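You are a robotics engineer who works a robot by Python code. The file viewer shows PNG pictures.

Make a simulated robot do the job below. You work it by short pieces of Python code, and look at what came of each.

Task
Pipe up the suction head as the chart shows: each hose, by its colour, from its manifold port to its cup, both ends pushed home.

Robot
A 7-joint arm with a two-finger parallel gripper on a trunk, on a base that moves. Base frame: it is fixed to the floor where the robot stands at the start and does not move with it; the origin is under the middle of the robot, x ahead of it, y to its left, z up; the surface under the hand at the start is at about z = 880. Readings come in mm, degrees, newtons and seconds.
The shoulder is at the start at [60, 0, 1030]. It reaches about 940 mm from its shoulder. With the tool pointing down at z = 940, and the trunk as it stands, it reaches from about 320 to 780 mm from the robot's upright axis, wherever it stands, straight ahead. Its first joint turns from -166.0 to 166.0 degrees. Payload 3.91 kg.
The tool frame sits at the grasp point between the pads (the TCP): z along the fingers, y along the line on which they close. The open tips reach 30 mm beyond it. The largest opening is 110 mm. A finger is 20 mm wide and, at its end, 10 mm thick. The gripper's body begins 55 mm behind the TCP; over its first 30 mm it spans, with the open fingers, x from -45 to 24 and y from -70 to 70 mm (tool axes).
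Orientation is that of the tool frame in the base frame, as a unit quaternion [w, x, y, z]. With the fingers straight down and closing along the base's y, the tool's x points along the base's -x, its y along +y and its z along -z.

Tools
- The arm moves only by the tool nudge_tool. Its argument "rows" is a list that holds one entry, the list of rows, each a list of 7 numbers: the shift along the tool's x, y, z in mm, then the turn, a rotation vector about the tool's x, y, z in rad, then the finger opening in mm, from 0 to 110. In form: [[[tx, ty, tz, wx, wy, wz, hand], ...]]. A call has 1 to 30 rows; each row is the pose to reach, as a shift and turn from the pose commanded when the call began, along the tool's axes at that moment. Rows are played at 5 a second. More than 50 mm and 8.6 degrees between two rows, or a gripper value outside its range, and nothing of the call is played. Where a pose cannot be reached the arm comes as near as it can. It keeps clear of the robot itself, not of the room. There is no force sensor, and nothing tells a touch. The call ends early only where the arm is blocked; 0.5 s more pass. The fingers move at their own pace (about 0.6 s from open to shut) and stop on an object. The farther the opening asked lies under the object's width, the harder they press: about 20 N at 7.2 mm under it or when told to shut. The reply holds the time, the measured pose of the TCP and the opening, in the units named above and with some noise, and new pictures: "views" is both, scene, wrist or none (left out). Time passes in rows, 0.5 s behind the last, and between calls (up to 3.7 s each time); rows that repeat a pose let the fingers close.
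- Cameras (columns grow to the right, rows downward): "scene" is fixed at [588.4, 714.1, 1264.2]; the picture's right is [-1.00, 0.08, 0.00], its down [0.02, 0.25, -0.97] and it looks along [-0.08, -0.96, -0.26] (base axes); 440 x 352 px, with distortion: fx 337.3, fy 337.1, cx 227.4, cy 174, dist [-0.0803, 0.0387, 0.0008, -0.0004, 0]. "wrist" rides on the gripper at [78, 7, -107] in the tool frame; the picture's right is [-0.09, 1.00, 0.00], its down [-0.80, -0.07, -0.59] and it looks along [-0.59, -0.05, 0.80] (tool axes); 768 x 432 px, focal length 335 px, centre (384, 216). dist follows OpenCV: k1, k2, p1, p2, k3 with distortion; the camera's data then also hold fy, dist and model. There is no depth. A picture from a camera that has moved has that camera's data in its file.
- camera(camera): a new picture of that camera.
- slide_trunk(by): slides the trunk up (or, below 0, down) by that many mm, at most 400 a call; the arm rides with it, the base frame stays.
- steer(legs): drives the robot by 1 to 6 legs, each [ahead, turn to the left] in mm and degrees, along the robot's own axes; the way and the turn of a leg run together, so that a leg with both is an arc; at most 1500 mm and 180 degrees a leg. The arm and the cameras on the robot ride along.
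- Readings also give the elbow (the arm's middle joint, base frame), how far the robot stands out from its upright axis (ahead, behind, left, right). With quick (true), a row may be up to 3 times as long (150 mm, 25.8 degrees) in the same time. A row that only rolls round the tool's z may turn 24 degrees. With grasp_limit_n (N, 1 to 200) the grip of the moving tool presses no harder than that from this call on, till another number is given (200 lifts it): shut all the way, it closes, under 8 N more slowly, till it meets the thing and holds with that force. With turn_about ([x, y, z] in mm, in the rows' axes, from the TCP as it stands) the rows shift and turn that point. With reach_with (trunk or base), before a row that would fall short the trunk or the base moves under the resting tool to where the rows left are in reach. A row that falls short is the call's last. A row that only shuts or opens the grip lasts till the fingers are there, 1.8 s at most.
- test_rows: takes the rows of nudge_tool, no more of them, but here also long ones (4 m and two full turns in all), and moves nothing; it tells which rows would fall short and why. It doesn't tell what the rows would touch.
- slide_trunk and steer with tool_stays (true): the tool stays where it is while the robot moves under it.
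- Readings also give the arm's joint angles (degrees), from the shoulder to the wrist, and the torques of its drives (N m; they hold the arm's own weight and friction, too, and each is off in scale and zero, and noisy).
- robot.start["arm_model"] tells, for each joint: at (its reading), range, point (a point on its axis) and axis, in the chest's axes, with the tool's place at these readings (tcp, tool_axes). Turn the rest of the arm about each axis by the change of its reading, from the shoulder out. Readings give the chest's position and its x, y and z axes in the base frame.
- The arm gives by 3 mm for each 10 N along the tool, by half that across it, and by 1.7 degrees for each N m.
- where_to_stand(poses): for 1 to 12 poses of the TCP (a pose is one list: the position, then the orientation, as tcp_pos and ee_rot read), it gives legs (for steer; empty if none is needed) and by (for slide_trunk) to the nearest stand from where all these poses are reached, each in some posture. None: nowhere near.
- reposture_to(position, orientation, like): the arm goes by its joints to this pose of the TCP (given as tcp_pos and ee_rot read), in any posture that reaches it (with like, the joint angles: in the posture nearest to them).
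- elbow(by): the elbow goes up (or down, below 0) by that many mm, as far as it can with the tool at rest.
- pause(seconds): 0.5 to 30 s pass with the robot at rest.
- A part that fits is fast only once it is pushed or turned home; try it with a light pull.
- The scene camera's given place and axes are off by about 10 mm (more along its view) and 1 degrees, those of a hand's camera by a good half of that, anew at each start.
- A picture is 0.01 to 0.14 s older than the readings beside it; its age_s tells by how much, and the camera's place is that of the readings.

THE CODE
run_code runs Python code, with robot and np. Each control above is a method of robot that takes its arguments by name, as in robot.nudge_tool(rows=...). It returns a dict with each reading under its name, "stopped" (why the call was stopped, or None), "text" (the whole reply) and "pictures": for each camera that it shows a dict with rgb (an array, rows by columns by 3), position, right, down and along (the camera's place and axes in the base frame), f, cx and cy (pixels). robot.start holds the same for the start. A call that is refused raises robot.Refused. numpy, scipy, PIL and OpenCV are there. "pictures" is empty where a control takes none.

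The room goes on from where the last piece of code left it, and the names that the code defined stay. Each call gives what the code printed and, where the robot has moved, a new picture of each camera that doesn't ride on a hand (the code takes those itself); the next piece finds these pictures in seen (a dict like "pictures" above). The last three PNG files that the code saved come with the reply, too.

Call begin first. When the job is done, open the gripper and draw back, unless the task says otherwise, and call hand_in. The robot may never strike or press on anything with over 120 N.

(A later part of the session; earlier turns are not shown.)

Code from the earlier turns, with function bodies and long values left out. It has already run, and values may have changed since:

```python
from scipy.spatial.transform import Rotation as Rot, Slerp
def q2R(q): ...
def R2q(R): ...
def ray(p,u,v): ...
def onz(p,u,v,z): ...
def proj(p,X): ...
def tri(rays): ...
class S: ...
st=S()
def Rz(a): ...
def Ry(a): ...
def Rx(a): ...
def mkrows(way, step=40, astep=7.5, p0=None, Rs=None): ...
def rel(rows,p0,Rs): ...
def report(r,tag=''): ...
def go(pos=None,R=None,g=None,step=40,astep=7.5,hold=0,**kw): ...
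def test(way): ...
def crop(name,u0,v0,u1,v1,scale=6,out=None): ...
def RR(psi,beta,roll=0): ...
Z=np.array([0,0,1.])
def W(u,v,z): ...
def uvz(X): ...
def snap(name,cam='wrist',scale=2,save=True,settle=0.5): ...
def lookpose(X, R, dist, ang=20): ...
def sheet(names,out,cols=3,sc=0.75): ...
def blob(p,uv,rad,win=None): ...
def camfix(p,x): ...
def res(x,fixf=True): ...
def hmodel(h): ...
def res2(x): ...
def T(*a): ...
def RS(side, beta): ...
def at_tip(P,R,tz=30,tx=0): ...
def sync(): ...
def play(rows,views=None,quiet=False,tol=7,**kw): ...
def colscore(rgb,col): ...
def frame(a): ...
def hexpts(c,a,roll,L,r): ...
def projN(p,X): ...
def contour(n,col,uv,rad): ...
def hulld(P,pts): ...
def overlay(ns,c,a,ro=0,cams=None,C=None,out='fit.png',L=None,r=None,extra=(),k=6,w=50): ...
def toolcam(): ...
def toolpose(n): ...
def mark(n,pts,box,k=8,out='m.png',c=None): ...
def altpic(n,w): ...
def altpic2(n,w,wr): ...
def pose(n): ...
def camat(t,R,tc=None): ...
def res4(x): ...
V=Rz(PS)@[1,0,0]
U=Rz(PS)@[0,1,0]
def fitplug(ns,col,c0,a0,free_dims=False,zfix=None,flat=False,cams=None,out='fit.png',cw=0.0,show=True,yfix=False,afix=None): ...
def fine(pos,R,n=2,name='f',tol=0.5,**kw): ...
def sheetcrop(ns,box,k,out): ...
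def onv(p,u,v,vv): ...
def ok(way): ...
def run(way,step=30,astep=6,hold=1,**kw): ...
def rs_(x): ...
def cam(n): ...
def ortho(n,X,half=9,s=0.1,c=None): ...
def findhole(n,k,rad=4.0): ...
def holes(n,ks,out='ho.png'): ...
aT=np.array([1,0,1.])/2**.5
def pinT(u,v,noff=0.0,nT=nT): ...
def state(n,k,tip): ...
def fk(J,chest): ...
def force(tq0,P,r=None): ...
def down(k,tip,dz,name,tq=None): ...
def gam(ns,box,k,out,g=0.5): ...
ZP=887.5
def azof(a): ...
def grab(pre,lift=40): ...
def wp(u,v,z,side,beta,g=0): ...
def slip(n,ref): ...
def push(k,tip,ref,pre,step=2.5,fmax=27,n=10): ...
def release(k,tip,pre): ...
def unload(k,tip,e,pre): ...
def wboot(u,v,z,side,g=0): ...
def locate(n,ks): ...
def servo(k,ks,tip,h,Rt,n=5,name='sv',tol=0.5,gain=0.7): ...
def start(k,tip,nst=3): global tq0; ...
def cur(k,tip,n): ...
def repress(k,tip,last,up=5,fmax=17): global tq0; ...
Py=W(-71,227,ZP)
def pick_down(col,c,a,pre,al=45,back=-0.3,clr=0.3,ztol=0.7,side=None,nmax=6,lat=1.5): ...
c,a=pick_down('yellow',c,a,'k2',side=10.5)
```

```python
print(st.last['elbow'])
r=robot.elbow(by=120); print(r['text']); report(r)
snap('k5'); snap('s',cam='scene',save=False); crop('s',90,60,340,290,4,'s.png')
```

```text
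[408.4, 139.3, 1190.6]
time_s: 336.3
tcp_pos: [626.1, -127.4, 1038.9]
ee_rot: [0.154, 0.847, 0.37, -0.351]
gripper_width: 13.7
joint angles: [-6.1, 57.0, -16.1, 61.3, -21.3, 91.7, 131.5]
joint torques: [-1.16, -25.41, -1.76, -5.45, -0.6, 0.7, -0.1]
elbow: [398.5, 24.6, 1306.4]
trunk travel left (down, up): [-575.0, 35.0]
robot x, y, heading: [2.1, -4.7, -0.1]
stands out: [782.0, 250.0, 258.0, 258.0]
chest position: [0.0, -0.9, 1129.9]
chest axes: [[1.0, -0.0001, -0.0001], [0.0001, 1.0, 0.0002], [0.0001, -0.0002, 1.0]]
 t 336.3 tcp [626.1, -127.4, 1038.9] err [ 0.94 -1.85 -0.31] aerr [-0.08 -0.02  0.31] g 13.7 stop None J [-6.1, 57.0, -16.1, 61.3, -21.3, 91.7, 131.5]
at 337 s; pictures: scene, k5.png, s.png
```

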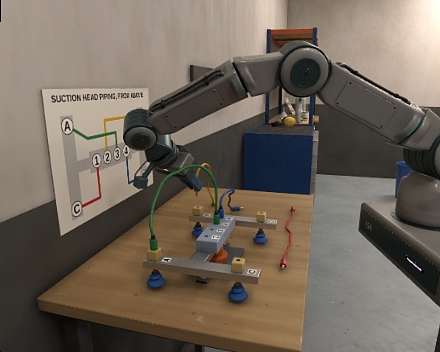

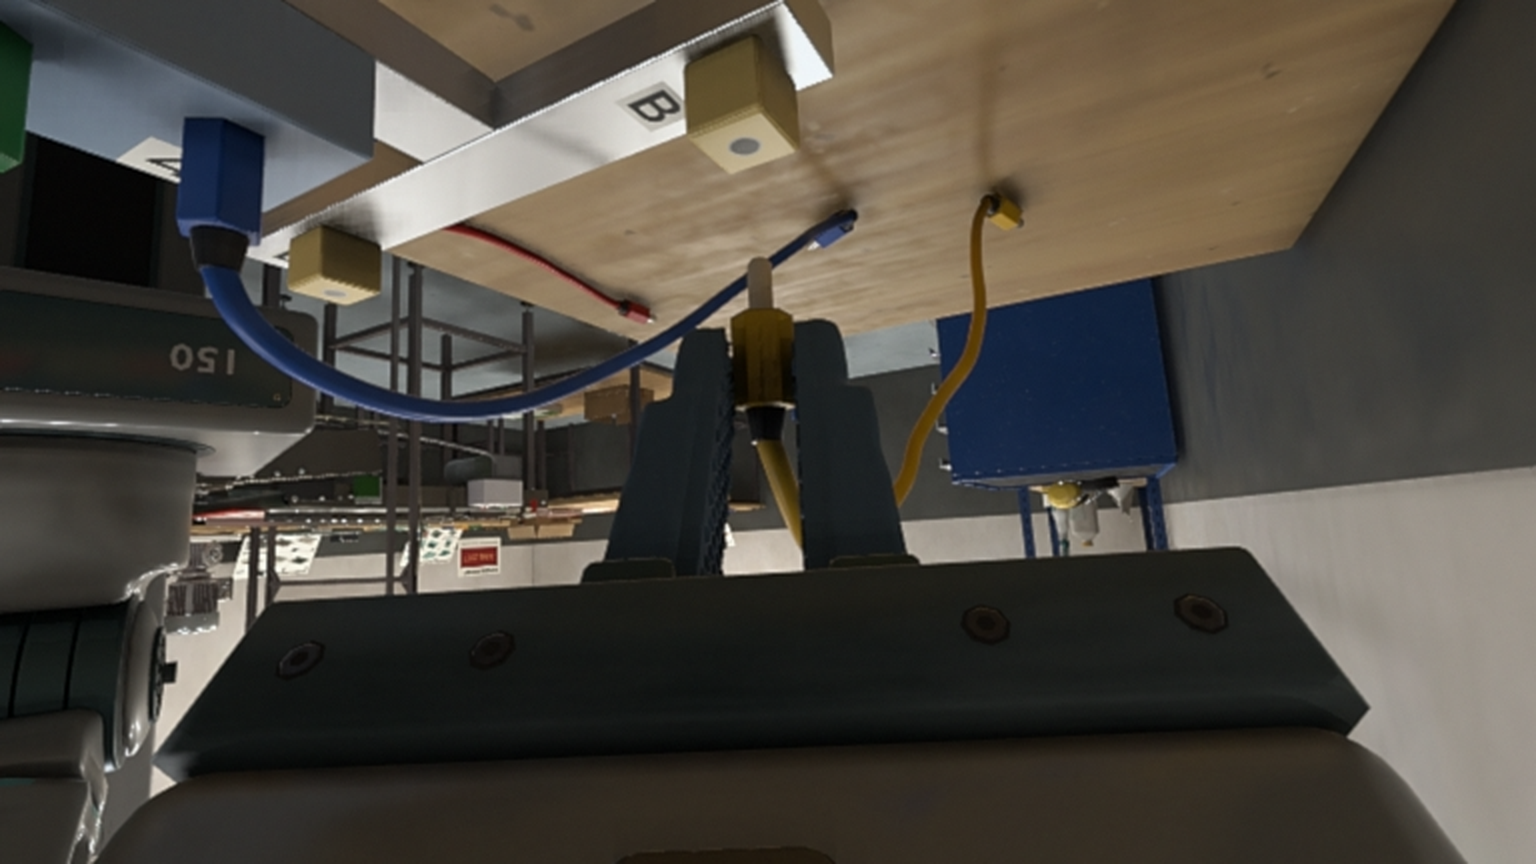

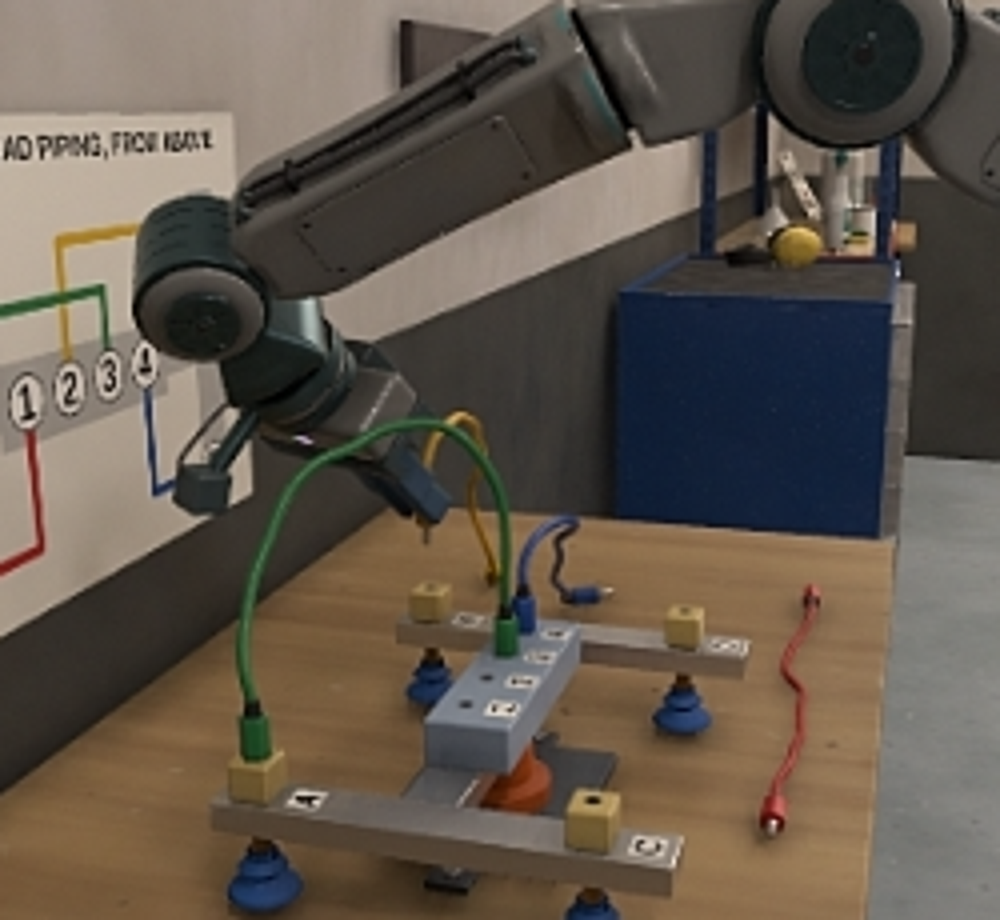

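```python
tip=pinT(379.5,128.0,-0.4); print(tip,(tip-[0,0,30])@aT)
D=holes('k5',['B','D'])
Ri=RS(24,45)
servo('B',['B'],tip,10,Ri,n=2); servo('B',['B'],tip,4,Ri,n=5); start('B',tip)
```

```text
[18.04  0.66 47.47] 25.111994654653408
B score 55 3.6 (np.float64(0.3), np.float64(0.1)) [371.97  72.81]
D score 22 4.3 (np.float64(-4.5), np.float64(-4.5)) [170.52 149.32]
  pin-hole u -0.24 v 2.09 z 29.10 n 1 corr [ 0.01 -0.6   0.67] ang [ 0.02  0.01 -0.2 ]
  pin-hole u 0.64 v -0.30 z 13.25 n 0 corr [0. 0. 0.] ang [ 0.02 -0.08 -0.21]
  pin-hole u 0.15 v -0.51 z 9.72 n 1 corr [ 0.48 -0.42 -0.08] ang [ 0.04 -0.12 -0.21]
  pin-hole u 0.11 v -0.48 z 9.66 n 1 corr [ 0.5  -0.47 -0.05] ang [ 0.04 -0.12 -0.21]
  pin-hole u 0.16 v 0.31 z 4.31 n 1 corr [-0.18  0.06  0.19] ang [ 0.07 -0.03 -0.3 ]
d0 pin u 0.27 v 0.81 z 0.62 | cmd u -0.26 v -0.15 z 2.27 g 13.7 F [-0.08  0.12 -0.3 ]
d1 pin u -0.21 v -0.57 z -1.82 | cmd u -0.26 v -0.15 z -0.73 g 13.7 F [-0.16 -0.07 -0.19]
d2 pin u -0.29 v -0.14 z -3.59 | cmd u -0.26 v -0.15 z -3.73 g 13.7 F [ 1.36 -0.95  1.24]
at 346 s; pictures: scene, ho.png, k1.png
```

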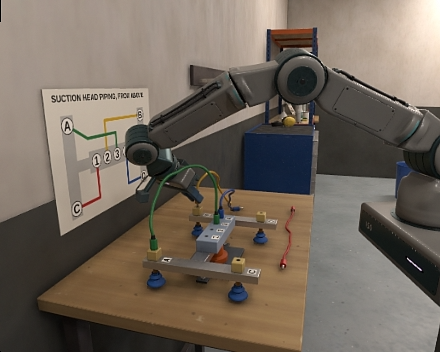

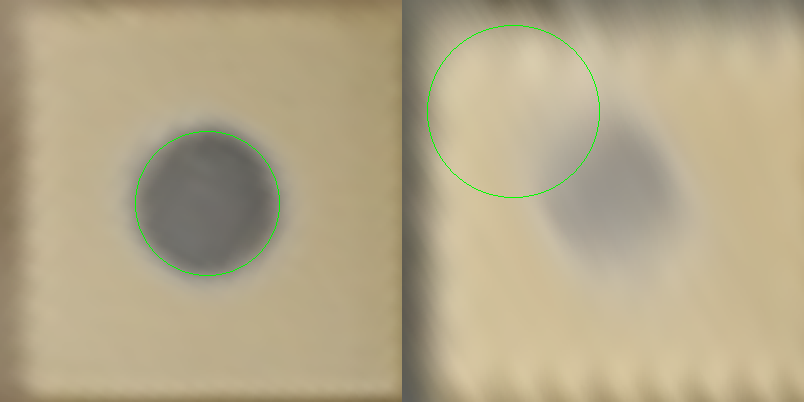

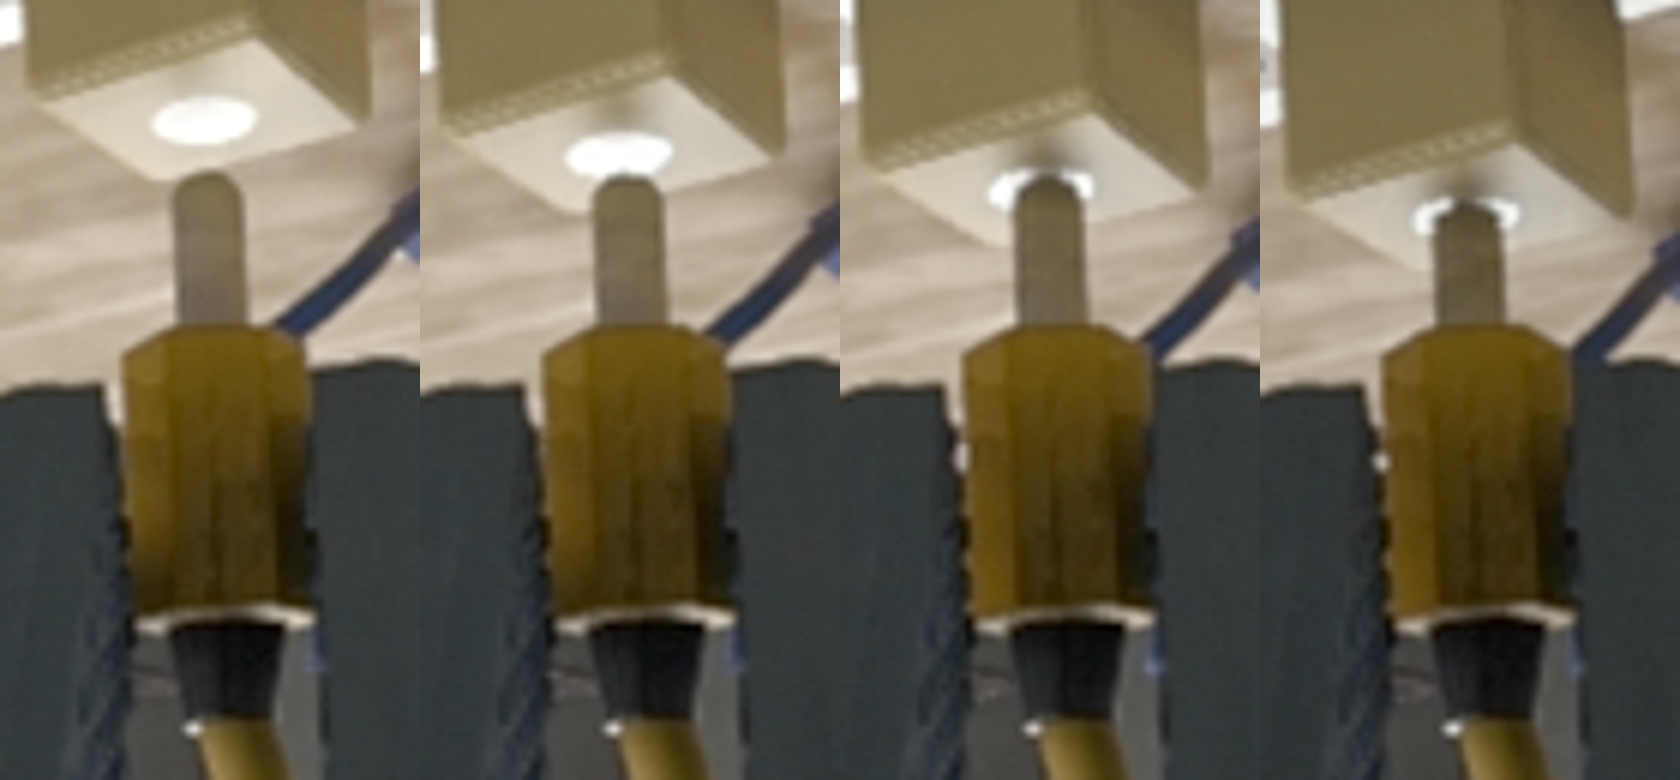

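```python
ns=push('B',tip,'d2','e')
gam(ns[-4:],(345,100,415,240),6,'k1.png',0.7)
```

```text
e0 pin u -0.48 v 0.53 z -5.46 | cmd u -0.26 v -0.15 z -6.23 g 13.7 F [2.04 0.78 3.34]
     slip 0.0 depth 5.5
e1 pin u 0.53 v 0.70 z -7.42 | cmd u -0.26 v -0.15 z -8.73 g 13.7 F [2.33 0.78 3.47]
     slip 0.0 depth 7.4
e2 pin u 0.85 v 0.40 z -9.21 | cmd u -0.26 v -0.15 z -11.23 g 13.7 F [2.04 0.62 5.28]
     slip 0.0 depth 9.2
e3 pin u -0.10 v 0.06 z -10.10 | cmd u -0.26 v -0.15 z -13.73 g 13.7 F [ 0.66  0.6  10.21]
     slip 0.0 depth 10.1
e4 pin u -0.18 v 0.51 z -12.24 | cmd u -0.26 v -0.15 z -16.23 g 13.7 F [ 0.28  0.97 10.18]
     slip -0.0 depth 12.3
e5 pin u 0.18 v -0.48 z -13.90 | cmd u -0.26 v -0.15 z -18.73 g 13.7 F [ 0.2   1.02 10.35]
     slip 0.0 depth 13.9
e6 pin u -1.05 v 0.98 z -15.22 | cmd u -0.26 v -0.15 z -21.23 g 13.7 F [ 1.02  0.27 15.83]
     slip 0.1 depth 15.1
at 354 s; pictures: scene, k1.png
```

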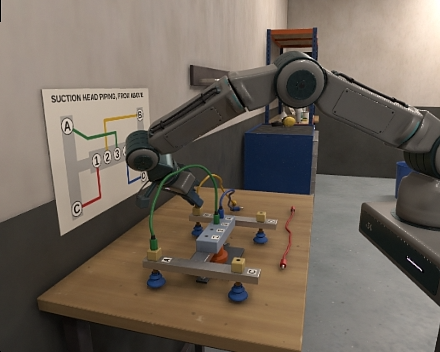

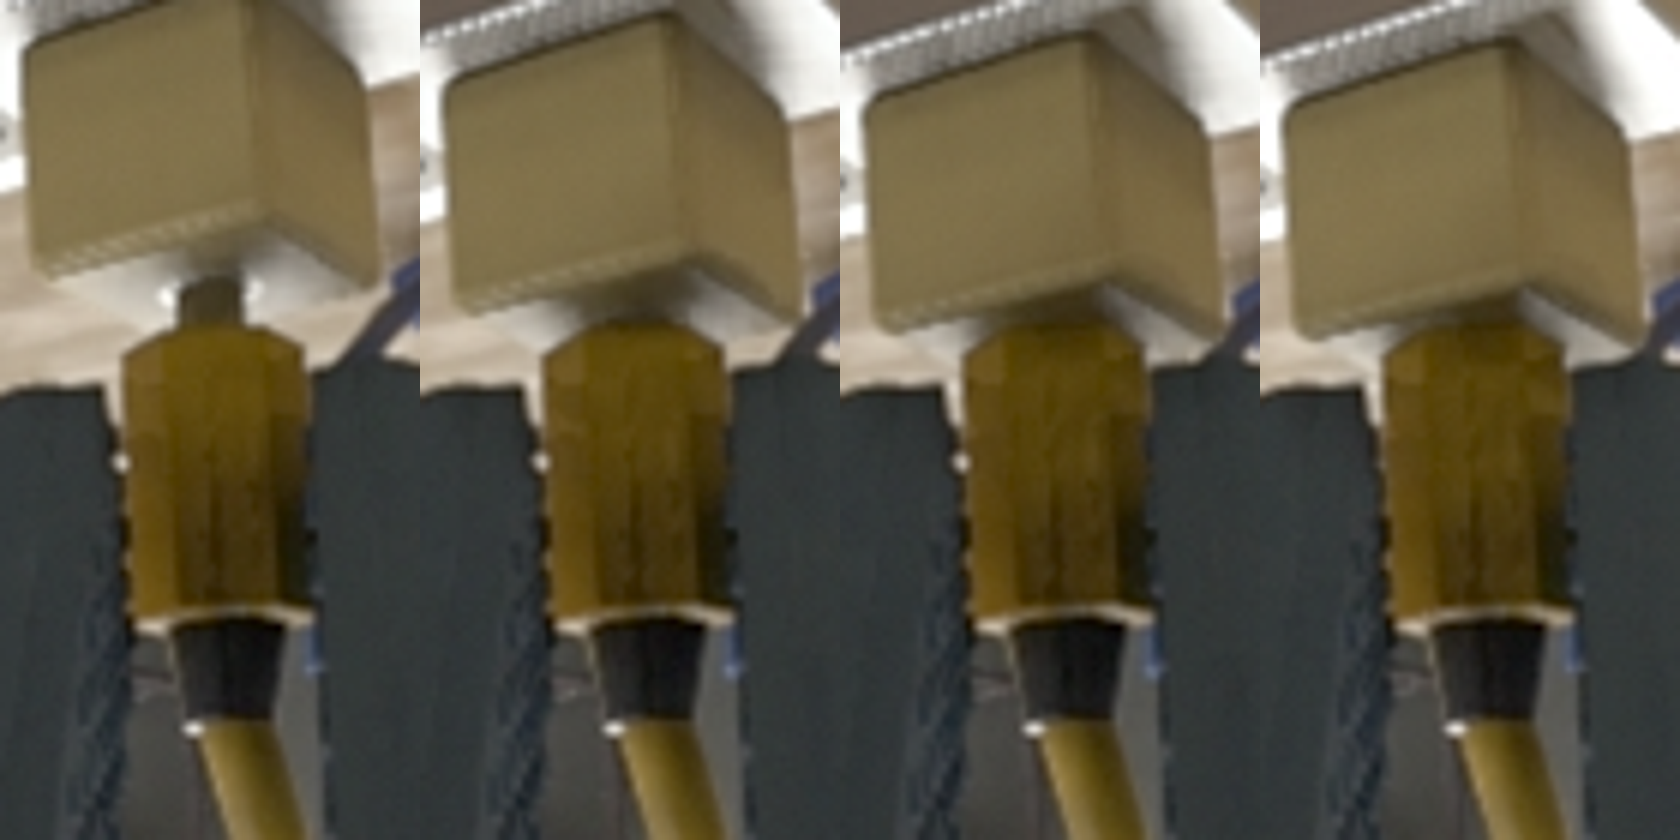

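```python
e,F=down('B',tip,1.5,'e7'); print(slip('e7','d2')); unload('B',tip,e,'e')
gam(['e6','e7','er'],(345,100,415,240),6,'k1.png',0.7)
go(st.pos+[0,0,2],g=28,step=4,quiet=True); go(st.pos-st.R[:,2]*40,step=15,quiet=True)
run([wp(-110,100,1120,20,30,28),wp(-230,100,1150,-30,5,28),wp(-340,110,1100,-110,-5,28),wp(-370,120,1020,-180,-15,28)],step=25,astep=6); snap('l1'); snap('s',cam='scene',save=False); crop('s',90,100,280,290,5,'s.png'); print(st.last['elbow'])
```

```text
e7 pin u -0.13 v 0.73 z -15.36 | cmd u -0.26 v -0.15 z -22.73 g 13.7 F [ 1.1   0.1  19.88]
0.08695652173913045
eu pin u -0.48 v 0.17 z -15.05 | cmd u -0.26 v -0.15 z -16.36 g 13.7 F [ 0.31 -1.    5.05]
would fall short: row 9 (row 9: joint 7 at its end (1 is at the shoulder); short by 4.0 mm and 49.0 degrees; another posture of the arm reaches the last pose; with reach_with the robot looks for a place from which the rows are in reach)
Traceback (most recent call last):
  File "code61", line 5, in <module>
    run([wp(-110,100,1120,20,30,28),wp(-230,100,1150,-30,5,28),wp(-340,110,1100,-110,-5,28),wp(-370,120,1020,-180,-15,28)],step=25,astep=6); snap('l1'); snap('s',cam='scene',save=False); crop('s',90,100,280,290,5,'s.png'); print(st.last['elbow'])
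    ~~~^^^^^^^^^^^^^^^^^^^^^^^^^^^^^^^^^^^^^^^^^^^^^^^^^^^^^^^^^^^^^^^^^^^^^^^^^^^^^^^^^^^^^^^^^^^^^^^^^^^^^^^^^^^^^^^^^^^^^^^^^^^^^^^^^^^^
  File "code20", line 8, in run
    if not ok(way): raise RuntimeError('not in reach')
                    ^^^^^^^^^^^^^^^^^^^^^^^^^^^^^^^^^^
RuntimeError: not in reach
at 360 s; pictures: scene, k1.png
```

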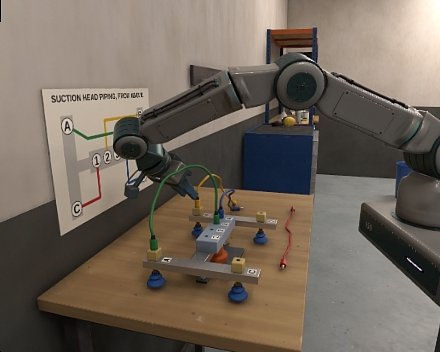

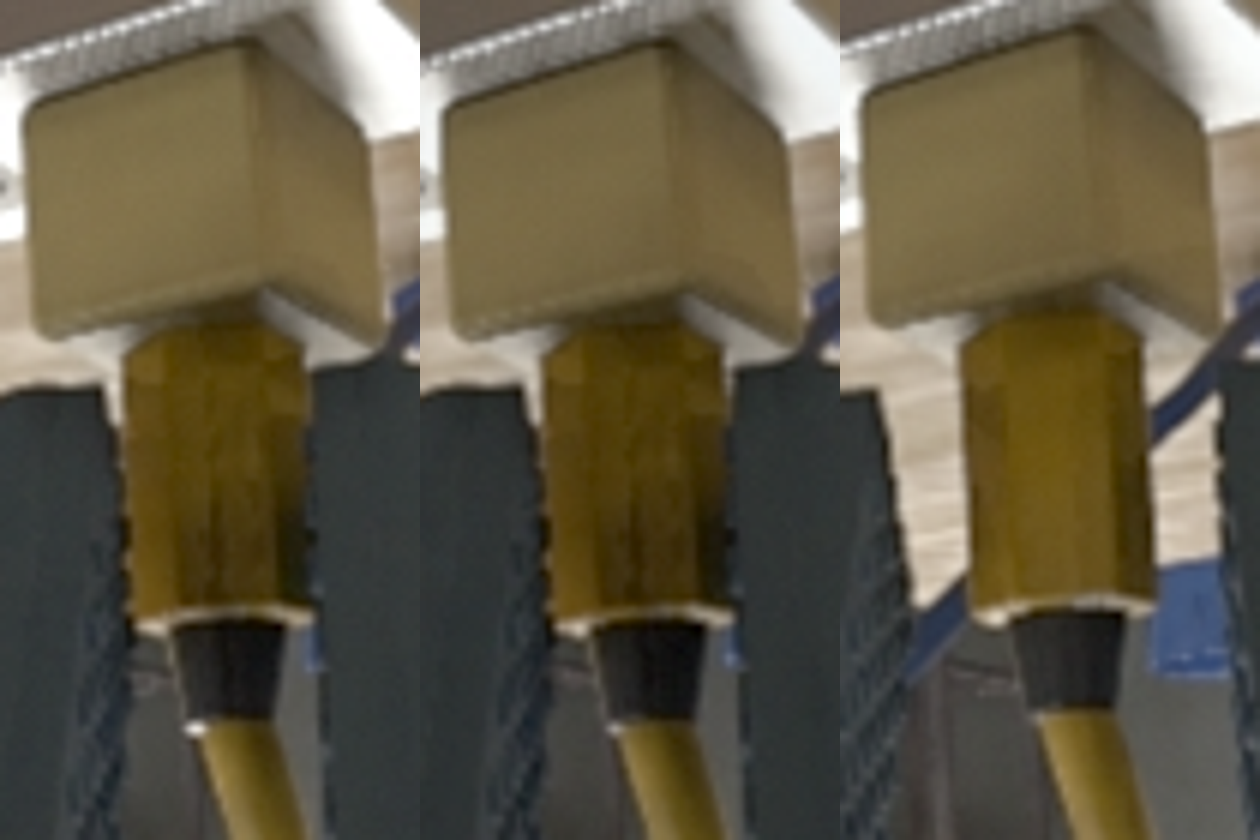

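```python
run([wp(-110,100,1120,20,30,28),wp(-230,100,1150,-30,5,28),wp(-300,105,1130,-80,0,28)],step=25,astep=6)
run([wp(-350,115,1080,-140,-5,28),wp(-370,120,1020,-180,-15,28)],step=25,astep=6); snap('l1'); snap('s',cam='scene',save=False); crop('s',90,100,280,290,5,'s.png'); print(st.last['elbow'])
```

```text
t 365.3 tcp [573.0, -313.3, 1159.8] err [ 0.66 -0.34 -0.2 ] aerr [-0.28 -0.16  0.38] g 27.9 stop None J [39.0, 36.1, 13.2, 69.2, -8.1, 75.4, 2.5]
 t 369.3 tcp [566.6, -376.8, 1047.8] err [ 0.44 -0.12 -1.18] aerr [-0.41 -0.03  0.31] g 27.9 stop None J [46.1, 45.9, 24.7, 74.5, -36.6, 64.4, -83.1]
[277.3, -201.8, 1369.9]
at 370 s; pictures: scene, l1.png, s.png
```

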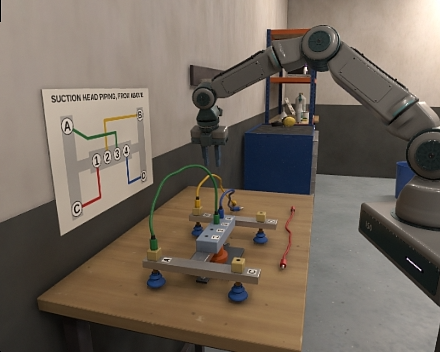

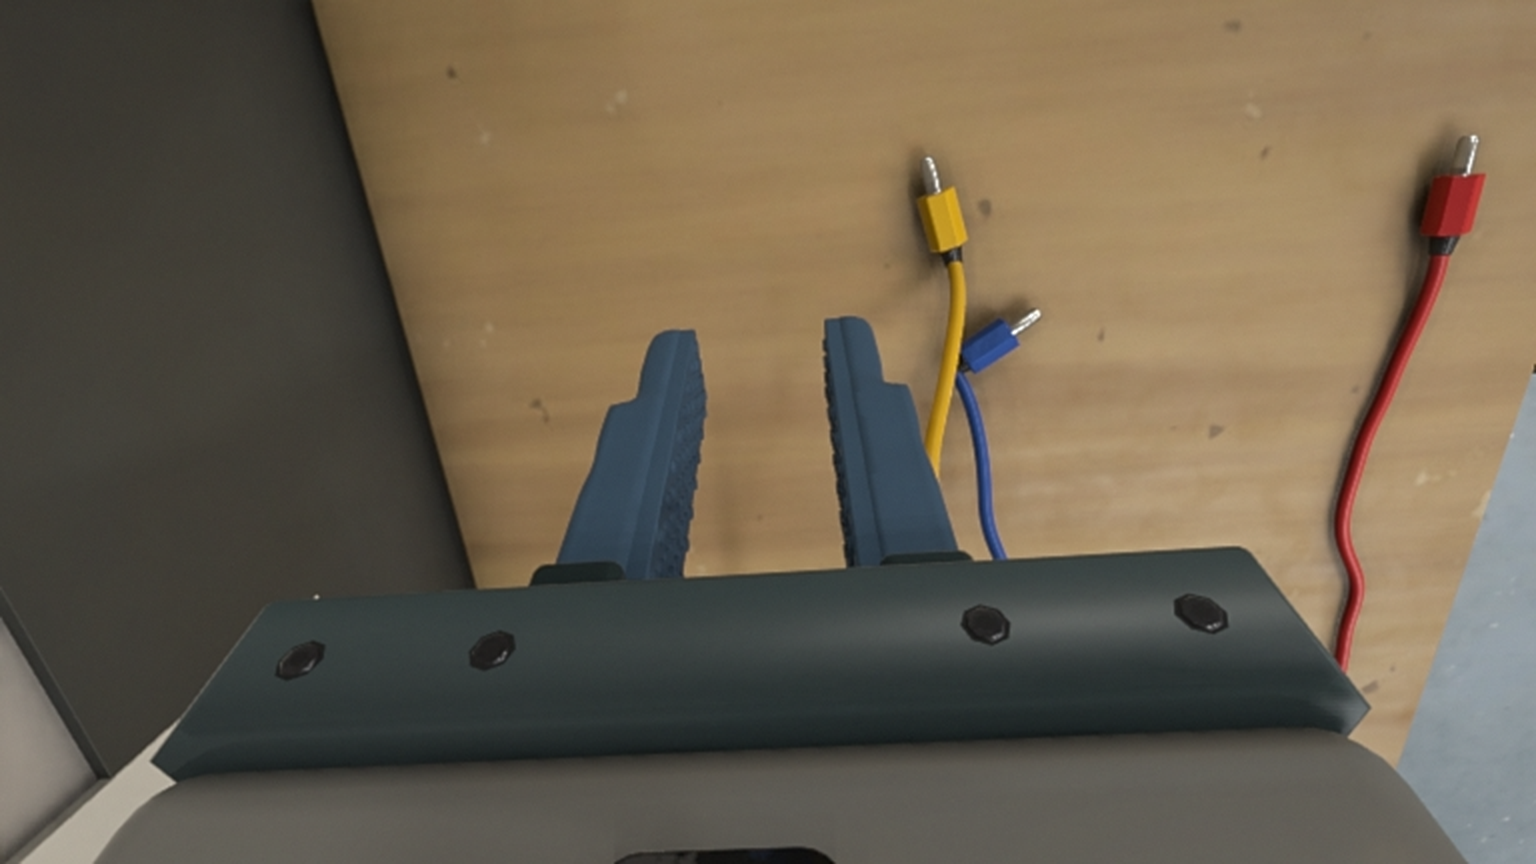

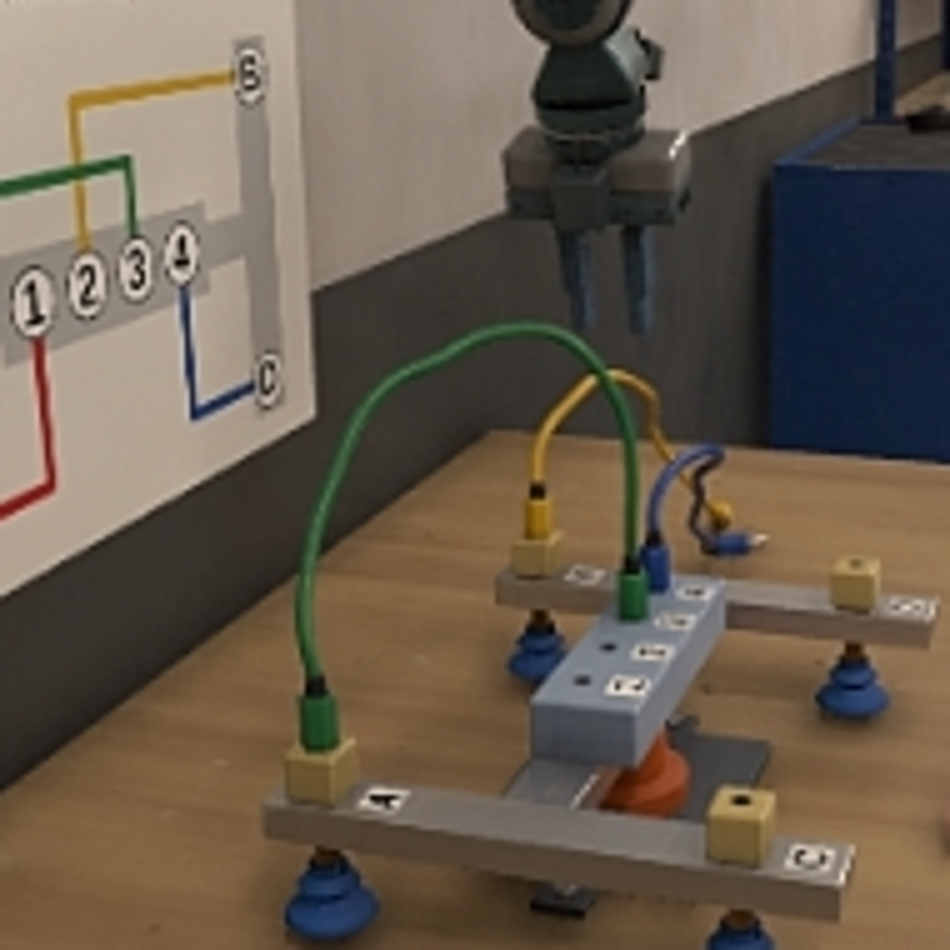

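```python
c1=cam('l1'); P1=onz(c1,474,124,ZP); P2=onz(c1,468,96,ZP)
c,a,ro=fitplug(['l1'],'yellow',(P1+P2)/2,P2-P1,zfix=ZP,flat=True,show=False)
Rp=RS(azof(a),-45); run([(at_tip(c+[0,0,110],Rp),Rp,28),(at_tip(c+[0,0,55],Rp),Rp,28)],step=15,astep=5); snap('l2')
c,a,ro=fitplug(['l1','l2'],'yellow',c,a); snap('s',cam='scene',save=False); crop('s',140,120,310,270,6,'s.png')
```

```text
c [-386.5   50.7  887.5] a(uvz) [-0.962, 0.273, 0.0] az 164.1 el 0.0 roll 36 L 21.00 r 7.40 mad 0.12
 t 372.6 tcp [492.6, -354.9, 963.7] err [-1.33  0.87 -0.01] aerr [-0.11 -0.18  0.23] g 27.9 stop None J [30.0, 41.4, 5.5, 108.5, -82.2, 44.6, -43.6]
c [-386.45   50.45  886.35] a(uvz) [-0.966, 0.257, 0.003] az 165.1 el 0.2 roll 35 L 21.00 r 7.40 mad 0.21
at 373 s; pictures: scene, l2.png, fit.png, s.png
```

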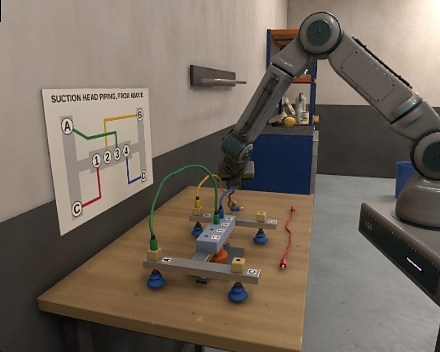

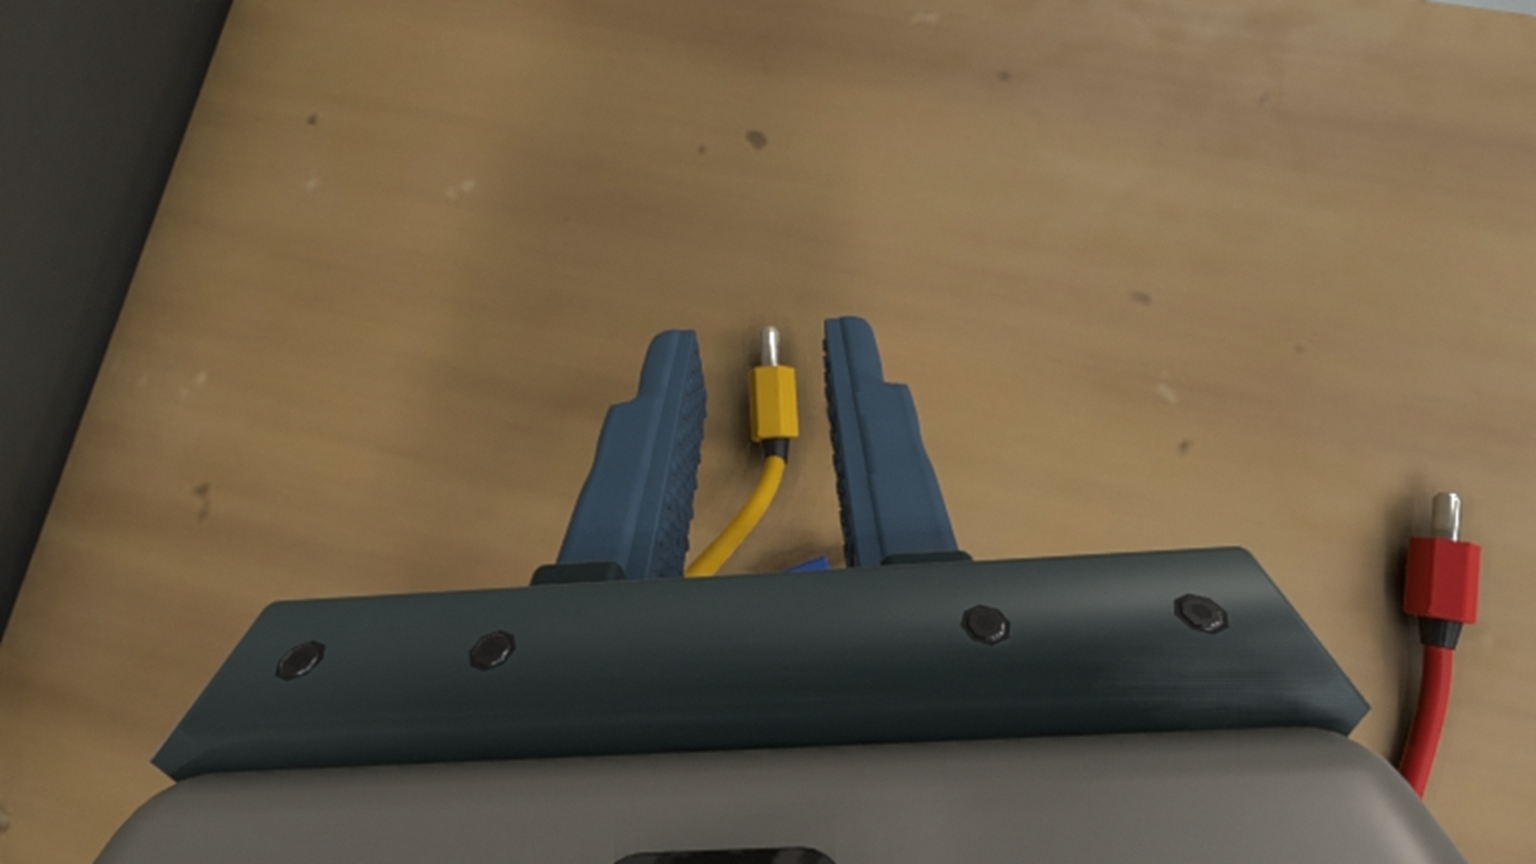

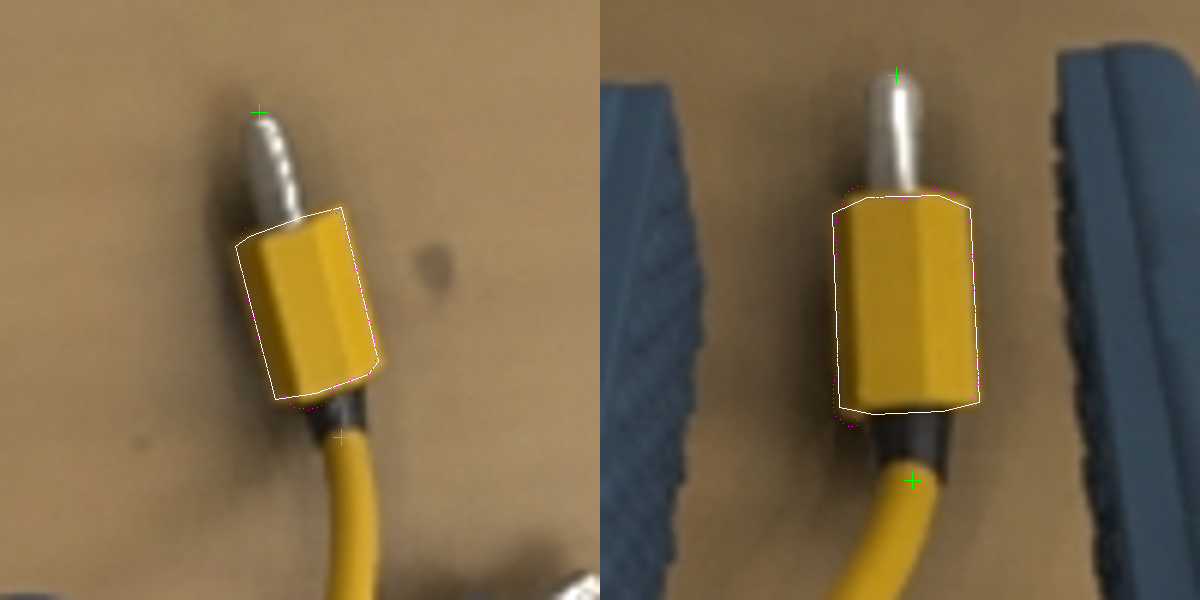

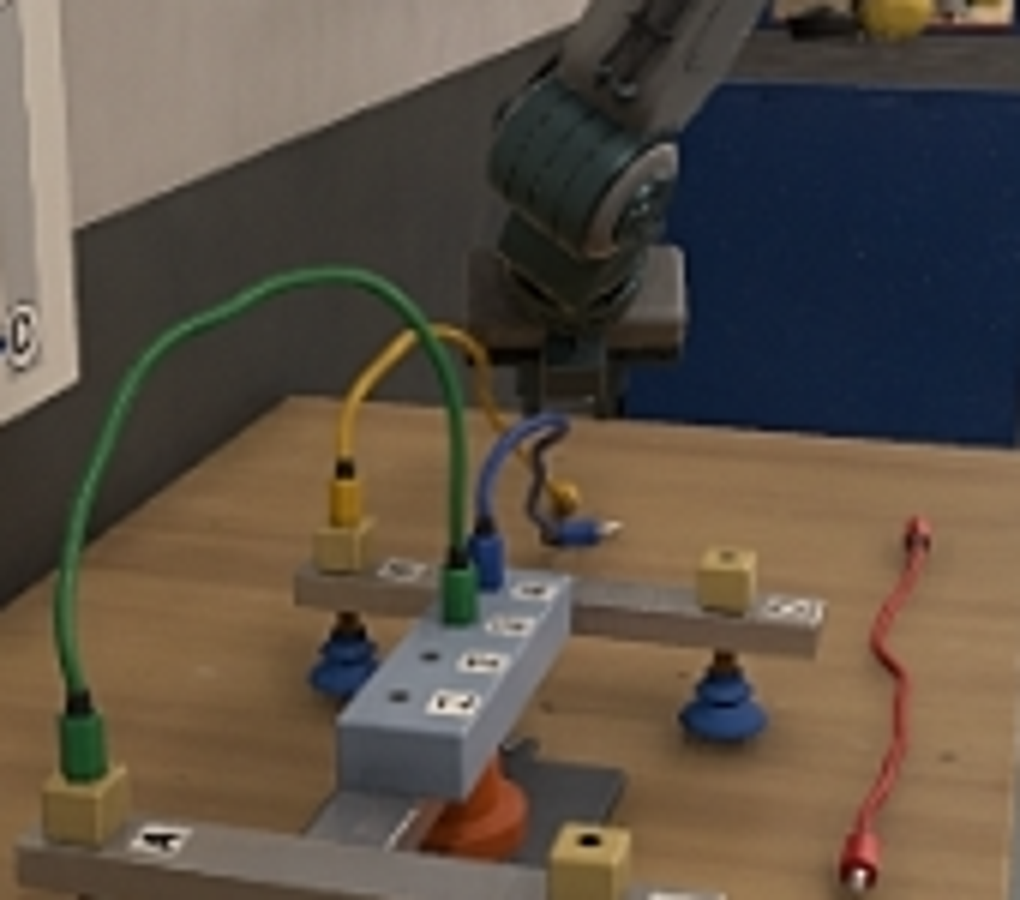

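```python
c[2]=ZP; a[2]=0; a/=np.linalg.norm(a); Rp=RS(172,-45)
for i,h in enumerate((35,20,9)):
    run([(at_tip(c+[0,0,h],Rp),Rp,42)],step=8,astep=3,quiet=True); snap('l3%d'%i,save=False)
    c,a,ro=fitplug(['l3%d'%i],'yellow',c,a,zfix=ZP,flat=True,show=False)
gam(['l30','l31','l32'],(310,100,460,300),4,'k1.png',0.8)
```

```text
c [-386.55   51.2   887.5 ] a(uvz) [-0.97, 0.244, -0.0] az 165.9 el -0.0 roll 23 L 21.00 r 7.40 mad 0.39
c [-388.31   43.45  887.5 ] a(uvz) [-0.974, 0.227, -0.0] az 166.9 el -0.0 roll 26 L 21.00 r 7.40 mad 0.59
c [-391.95   32.72  887.5 ] a(uvz) [-0.973, 0.229, -0.0] az 166.8 el -0.0 roll 16 L 21.00 r 7.40 mad 0.38
at 377 s; pictures: scene, k1.png
```

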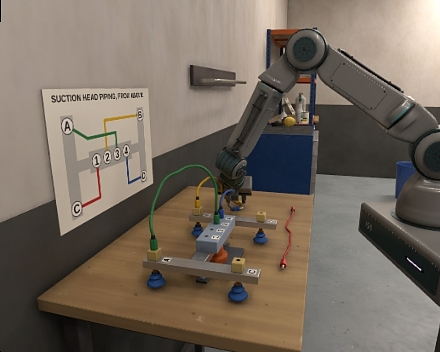

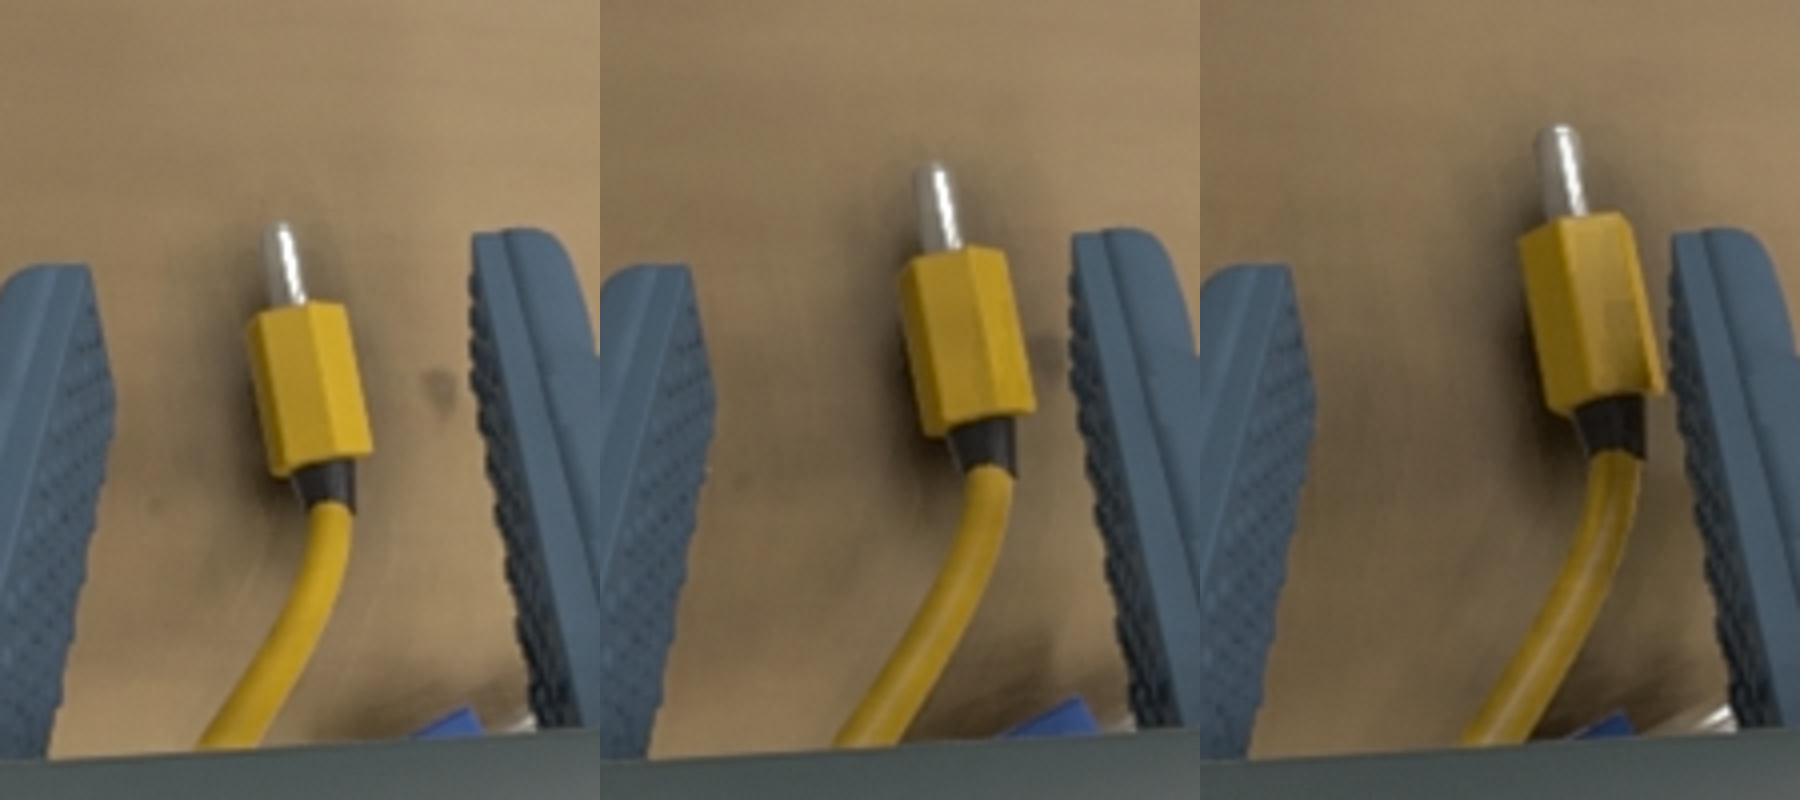

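```python
def settle_in(col,c,a,pre,side,gs=(42,20,19,19),back=-0.3):
    ztip=880+0.3+7.07; Rg=RS(side,-45); ax=np.cos(np.radians(side))*U+np.sin(np.radians(side))*V
    for i,g in enumerate(gs):
        t,R=pose(st.ln); e=np.r_[c[:2]-ax[:2]*back,ztip]-(t+R@[0,0,30]); d=ax*(e@ax)+Z*e[2]
        print('  need a %.2f lat %.2f z %.2f'%(e@ax,e@np.cross(Z,ax),e[2]))
        if i>1 and abs(e@ax)<0.9 and abs(e[2])<0.7: break
        if abs(g-st.g)>0.1: go(g=g,hold=1,quiet=True)
        go(st.pos+d*0.85,step=4,quiet=True); st.ln='%s%d'%(pre,i); snap(st.ln,save=False)
        t,R=pose(st.ln); c0=c if g>30 else np.r_[(t+R@[0,0,30])[:2],ZP]
        c,a,ro=fitplug([st.ln],col,c0,a,zfix=ZP,flat=True)
    return c,a
st.ln='l32'
c,a=settle_in('yellow',c,a,'l4',172,gs=(42,20,20,20,20)); grab('l5',lift=30)
gam([st.ln,'l5a','l5b'],(335,110,435,250),6,'k1.png',0.8)
```

```text
need a 1.56 lat -11.64 z -9.08
c [-391.39   33.96  887.5 ] a(uvz) [-0.975, 0.22, 0.0] az 167.3 el 0.0 roll 16 L 21.00 r 7.40 mad 0.38
  need a 0.45 lat -10.41 z -2.00
c [-392.54   47.02  887.5 ] a(uvz) [-0.995, 0.104, -0.0] az 174.0 el -0.0 roll 50 L 21.00 r 7.40 mad 0.21
  need a 2.24 lat 2.02 z -0.19
c [-392.46   47.1   887.5 ] a(uvz) [-0.994, 0.108, -0.0] az 173.8 el -0.0 roll 51 L 21.00 r 7.40 mad 0.28
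  need a 1.40 lat 1.85 z 0.28
c [-392.3    47.01  887.5 ] a(uvz) [-0.996, 0.088, -0.0] az 174.9 el -0.0 roll 50 L 21.00 r 7.40 mad 0.36
  need a 0.05 lat 0.87 z 0.19
 t 383.2 tcp [490.1, -360.3, 908.3] err [ 1.65 -0.1  -0.07] aerr [-0.13 -0.15  0.09] g 13.7 stop None J [28.5, 49.7, 3.9, 103.3, -79.1, 47.1, -37.7]
noff -0.37158858131181205
 t 384.7 tcp [489.9, -360.4, 939.0] err [ 1.45 -0.2   0.63] aerr [-0.13 -0.15  0.09] g 13.7 stop None J [29.8, 45.9, 5.7, 104.3, -77.2, 48.7, -41.2]
at 385 s; pictures: scene, fit.png, k1.png
```

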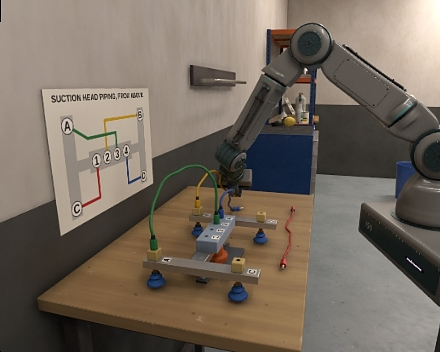

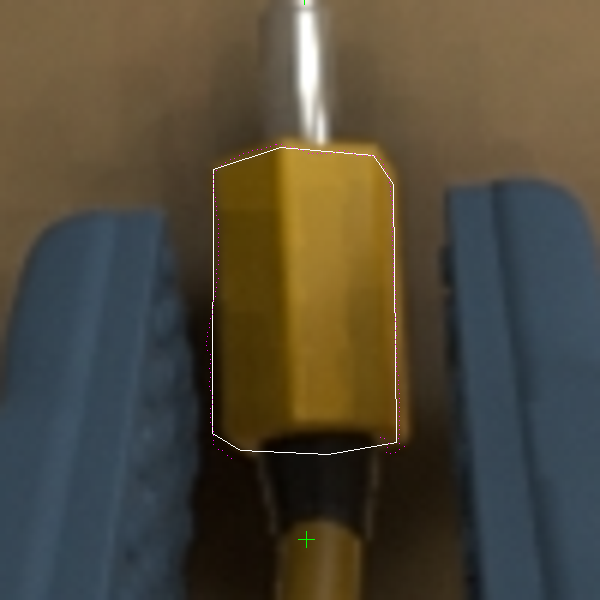

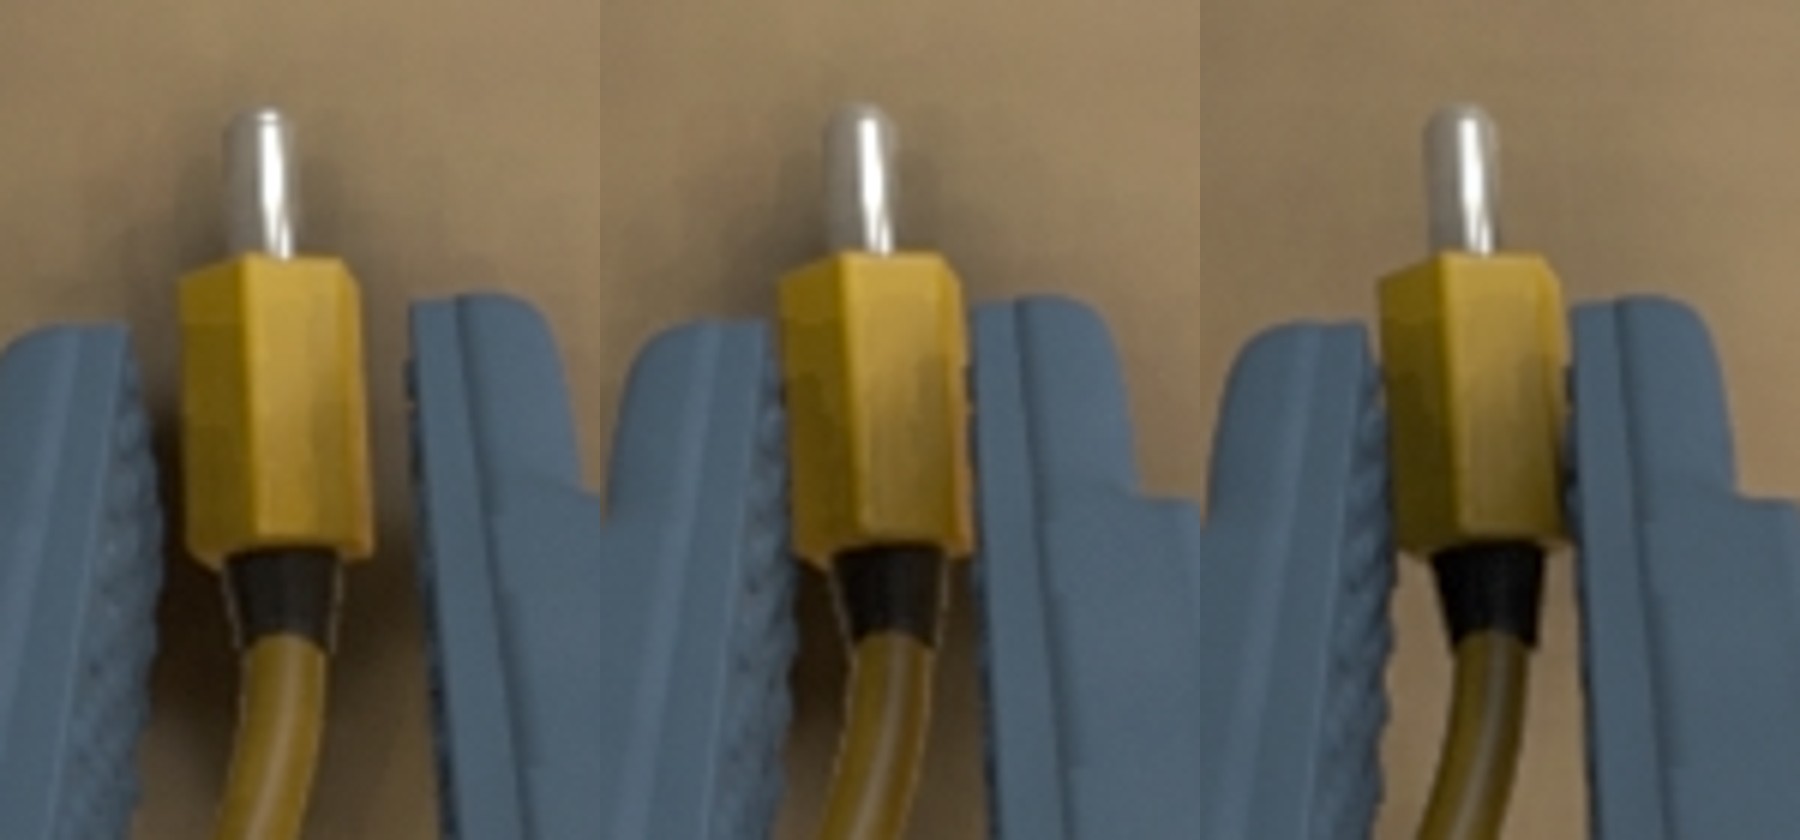

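```python
run([wp(-350,40,990,178,-30),wp(-300,10,1070,190,0),wp(-230,-50,1105,215,25),wp(-130,-85,1105,245,35)],step=15,astep=4); snap('m1'); snap('s',cam='scene',save=False); crop('s',110,80,330,290,5,'s.png'); print(st.last['elbow'])
```

```text
t 392.4 tcp [429.6, -92.7, 1126.4] err [-1.67 -0.76 -3.17] aerr [-0.21 -0.32  0.15] g 13.7 stop None J [72.1, -9.3, 45.9, 140.7, 61.8, 27.2, -83.0]
[73.6, 44.9, 1510.9]
at 393 s; pictures: scene, m1.png, s.png
```

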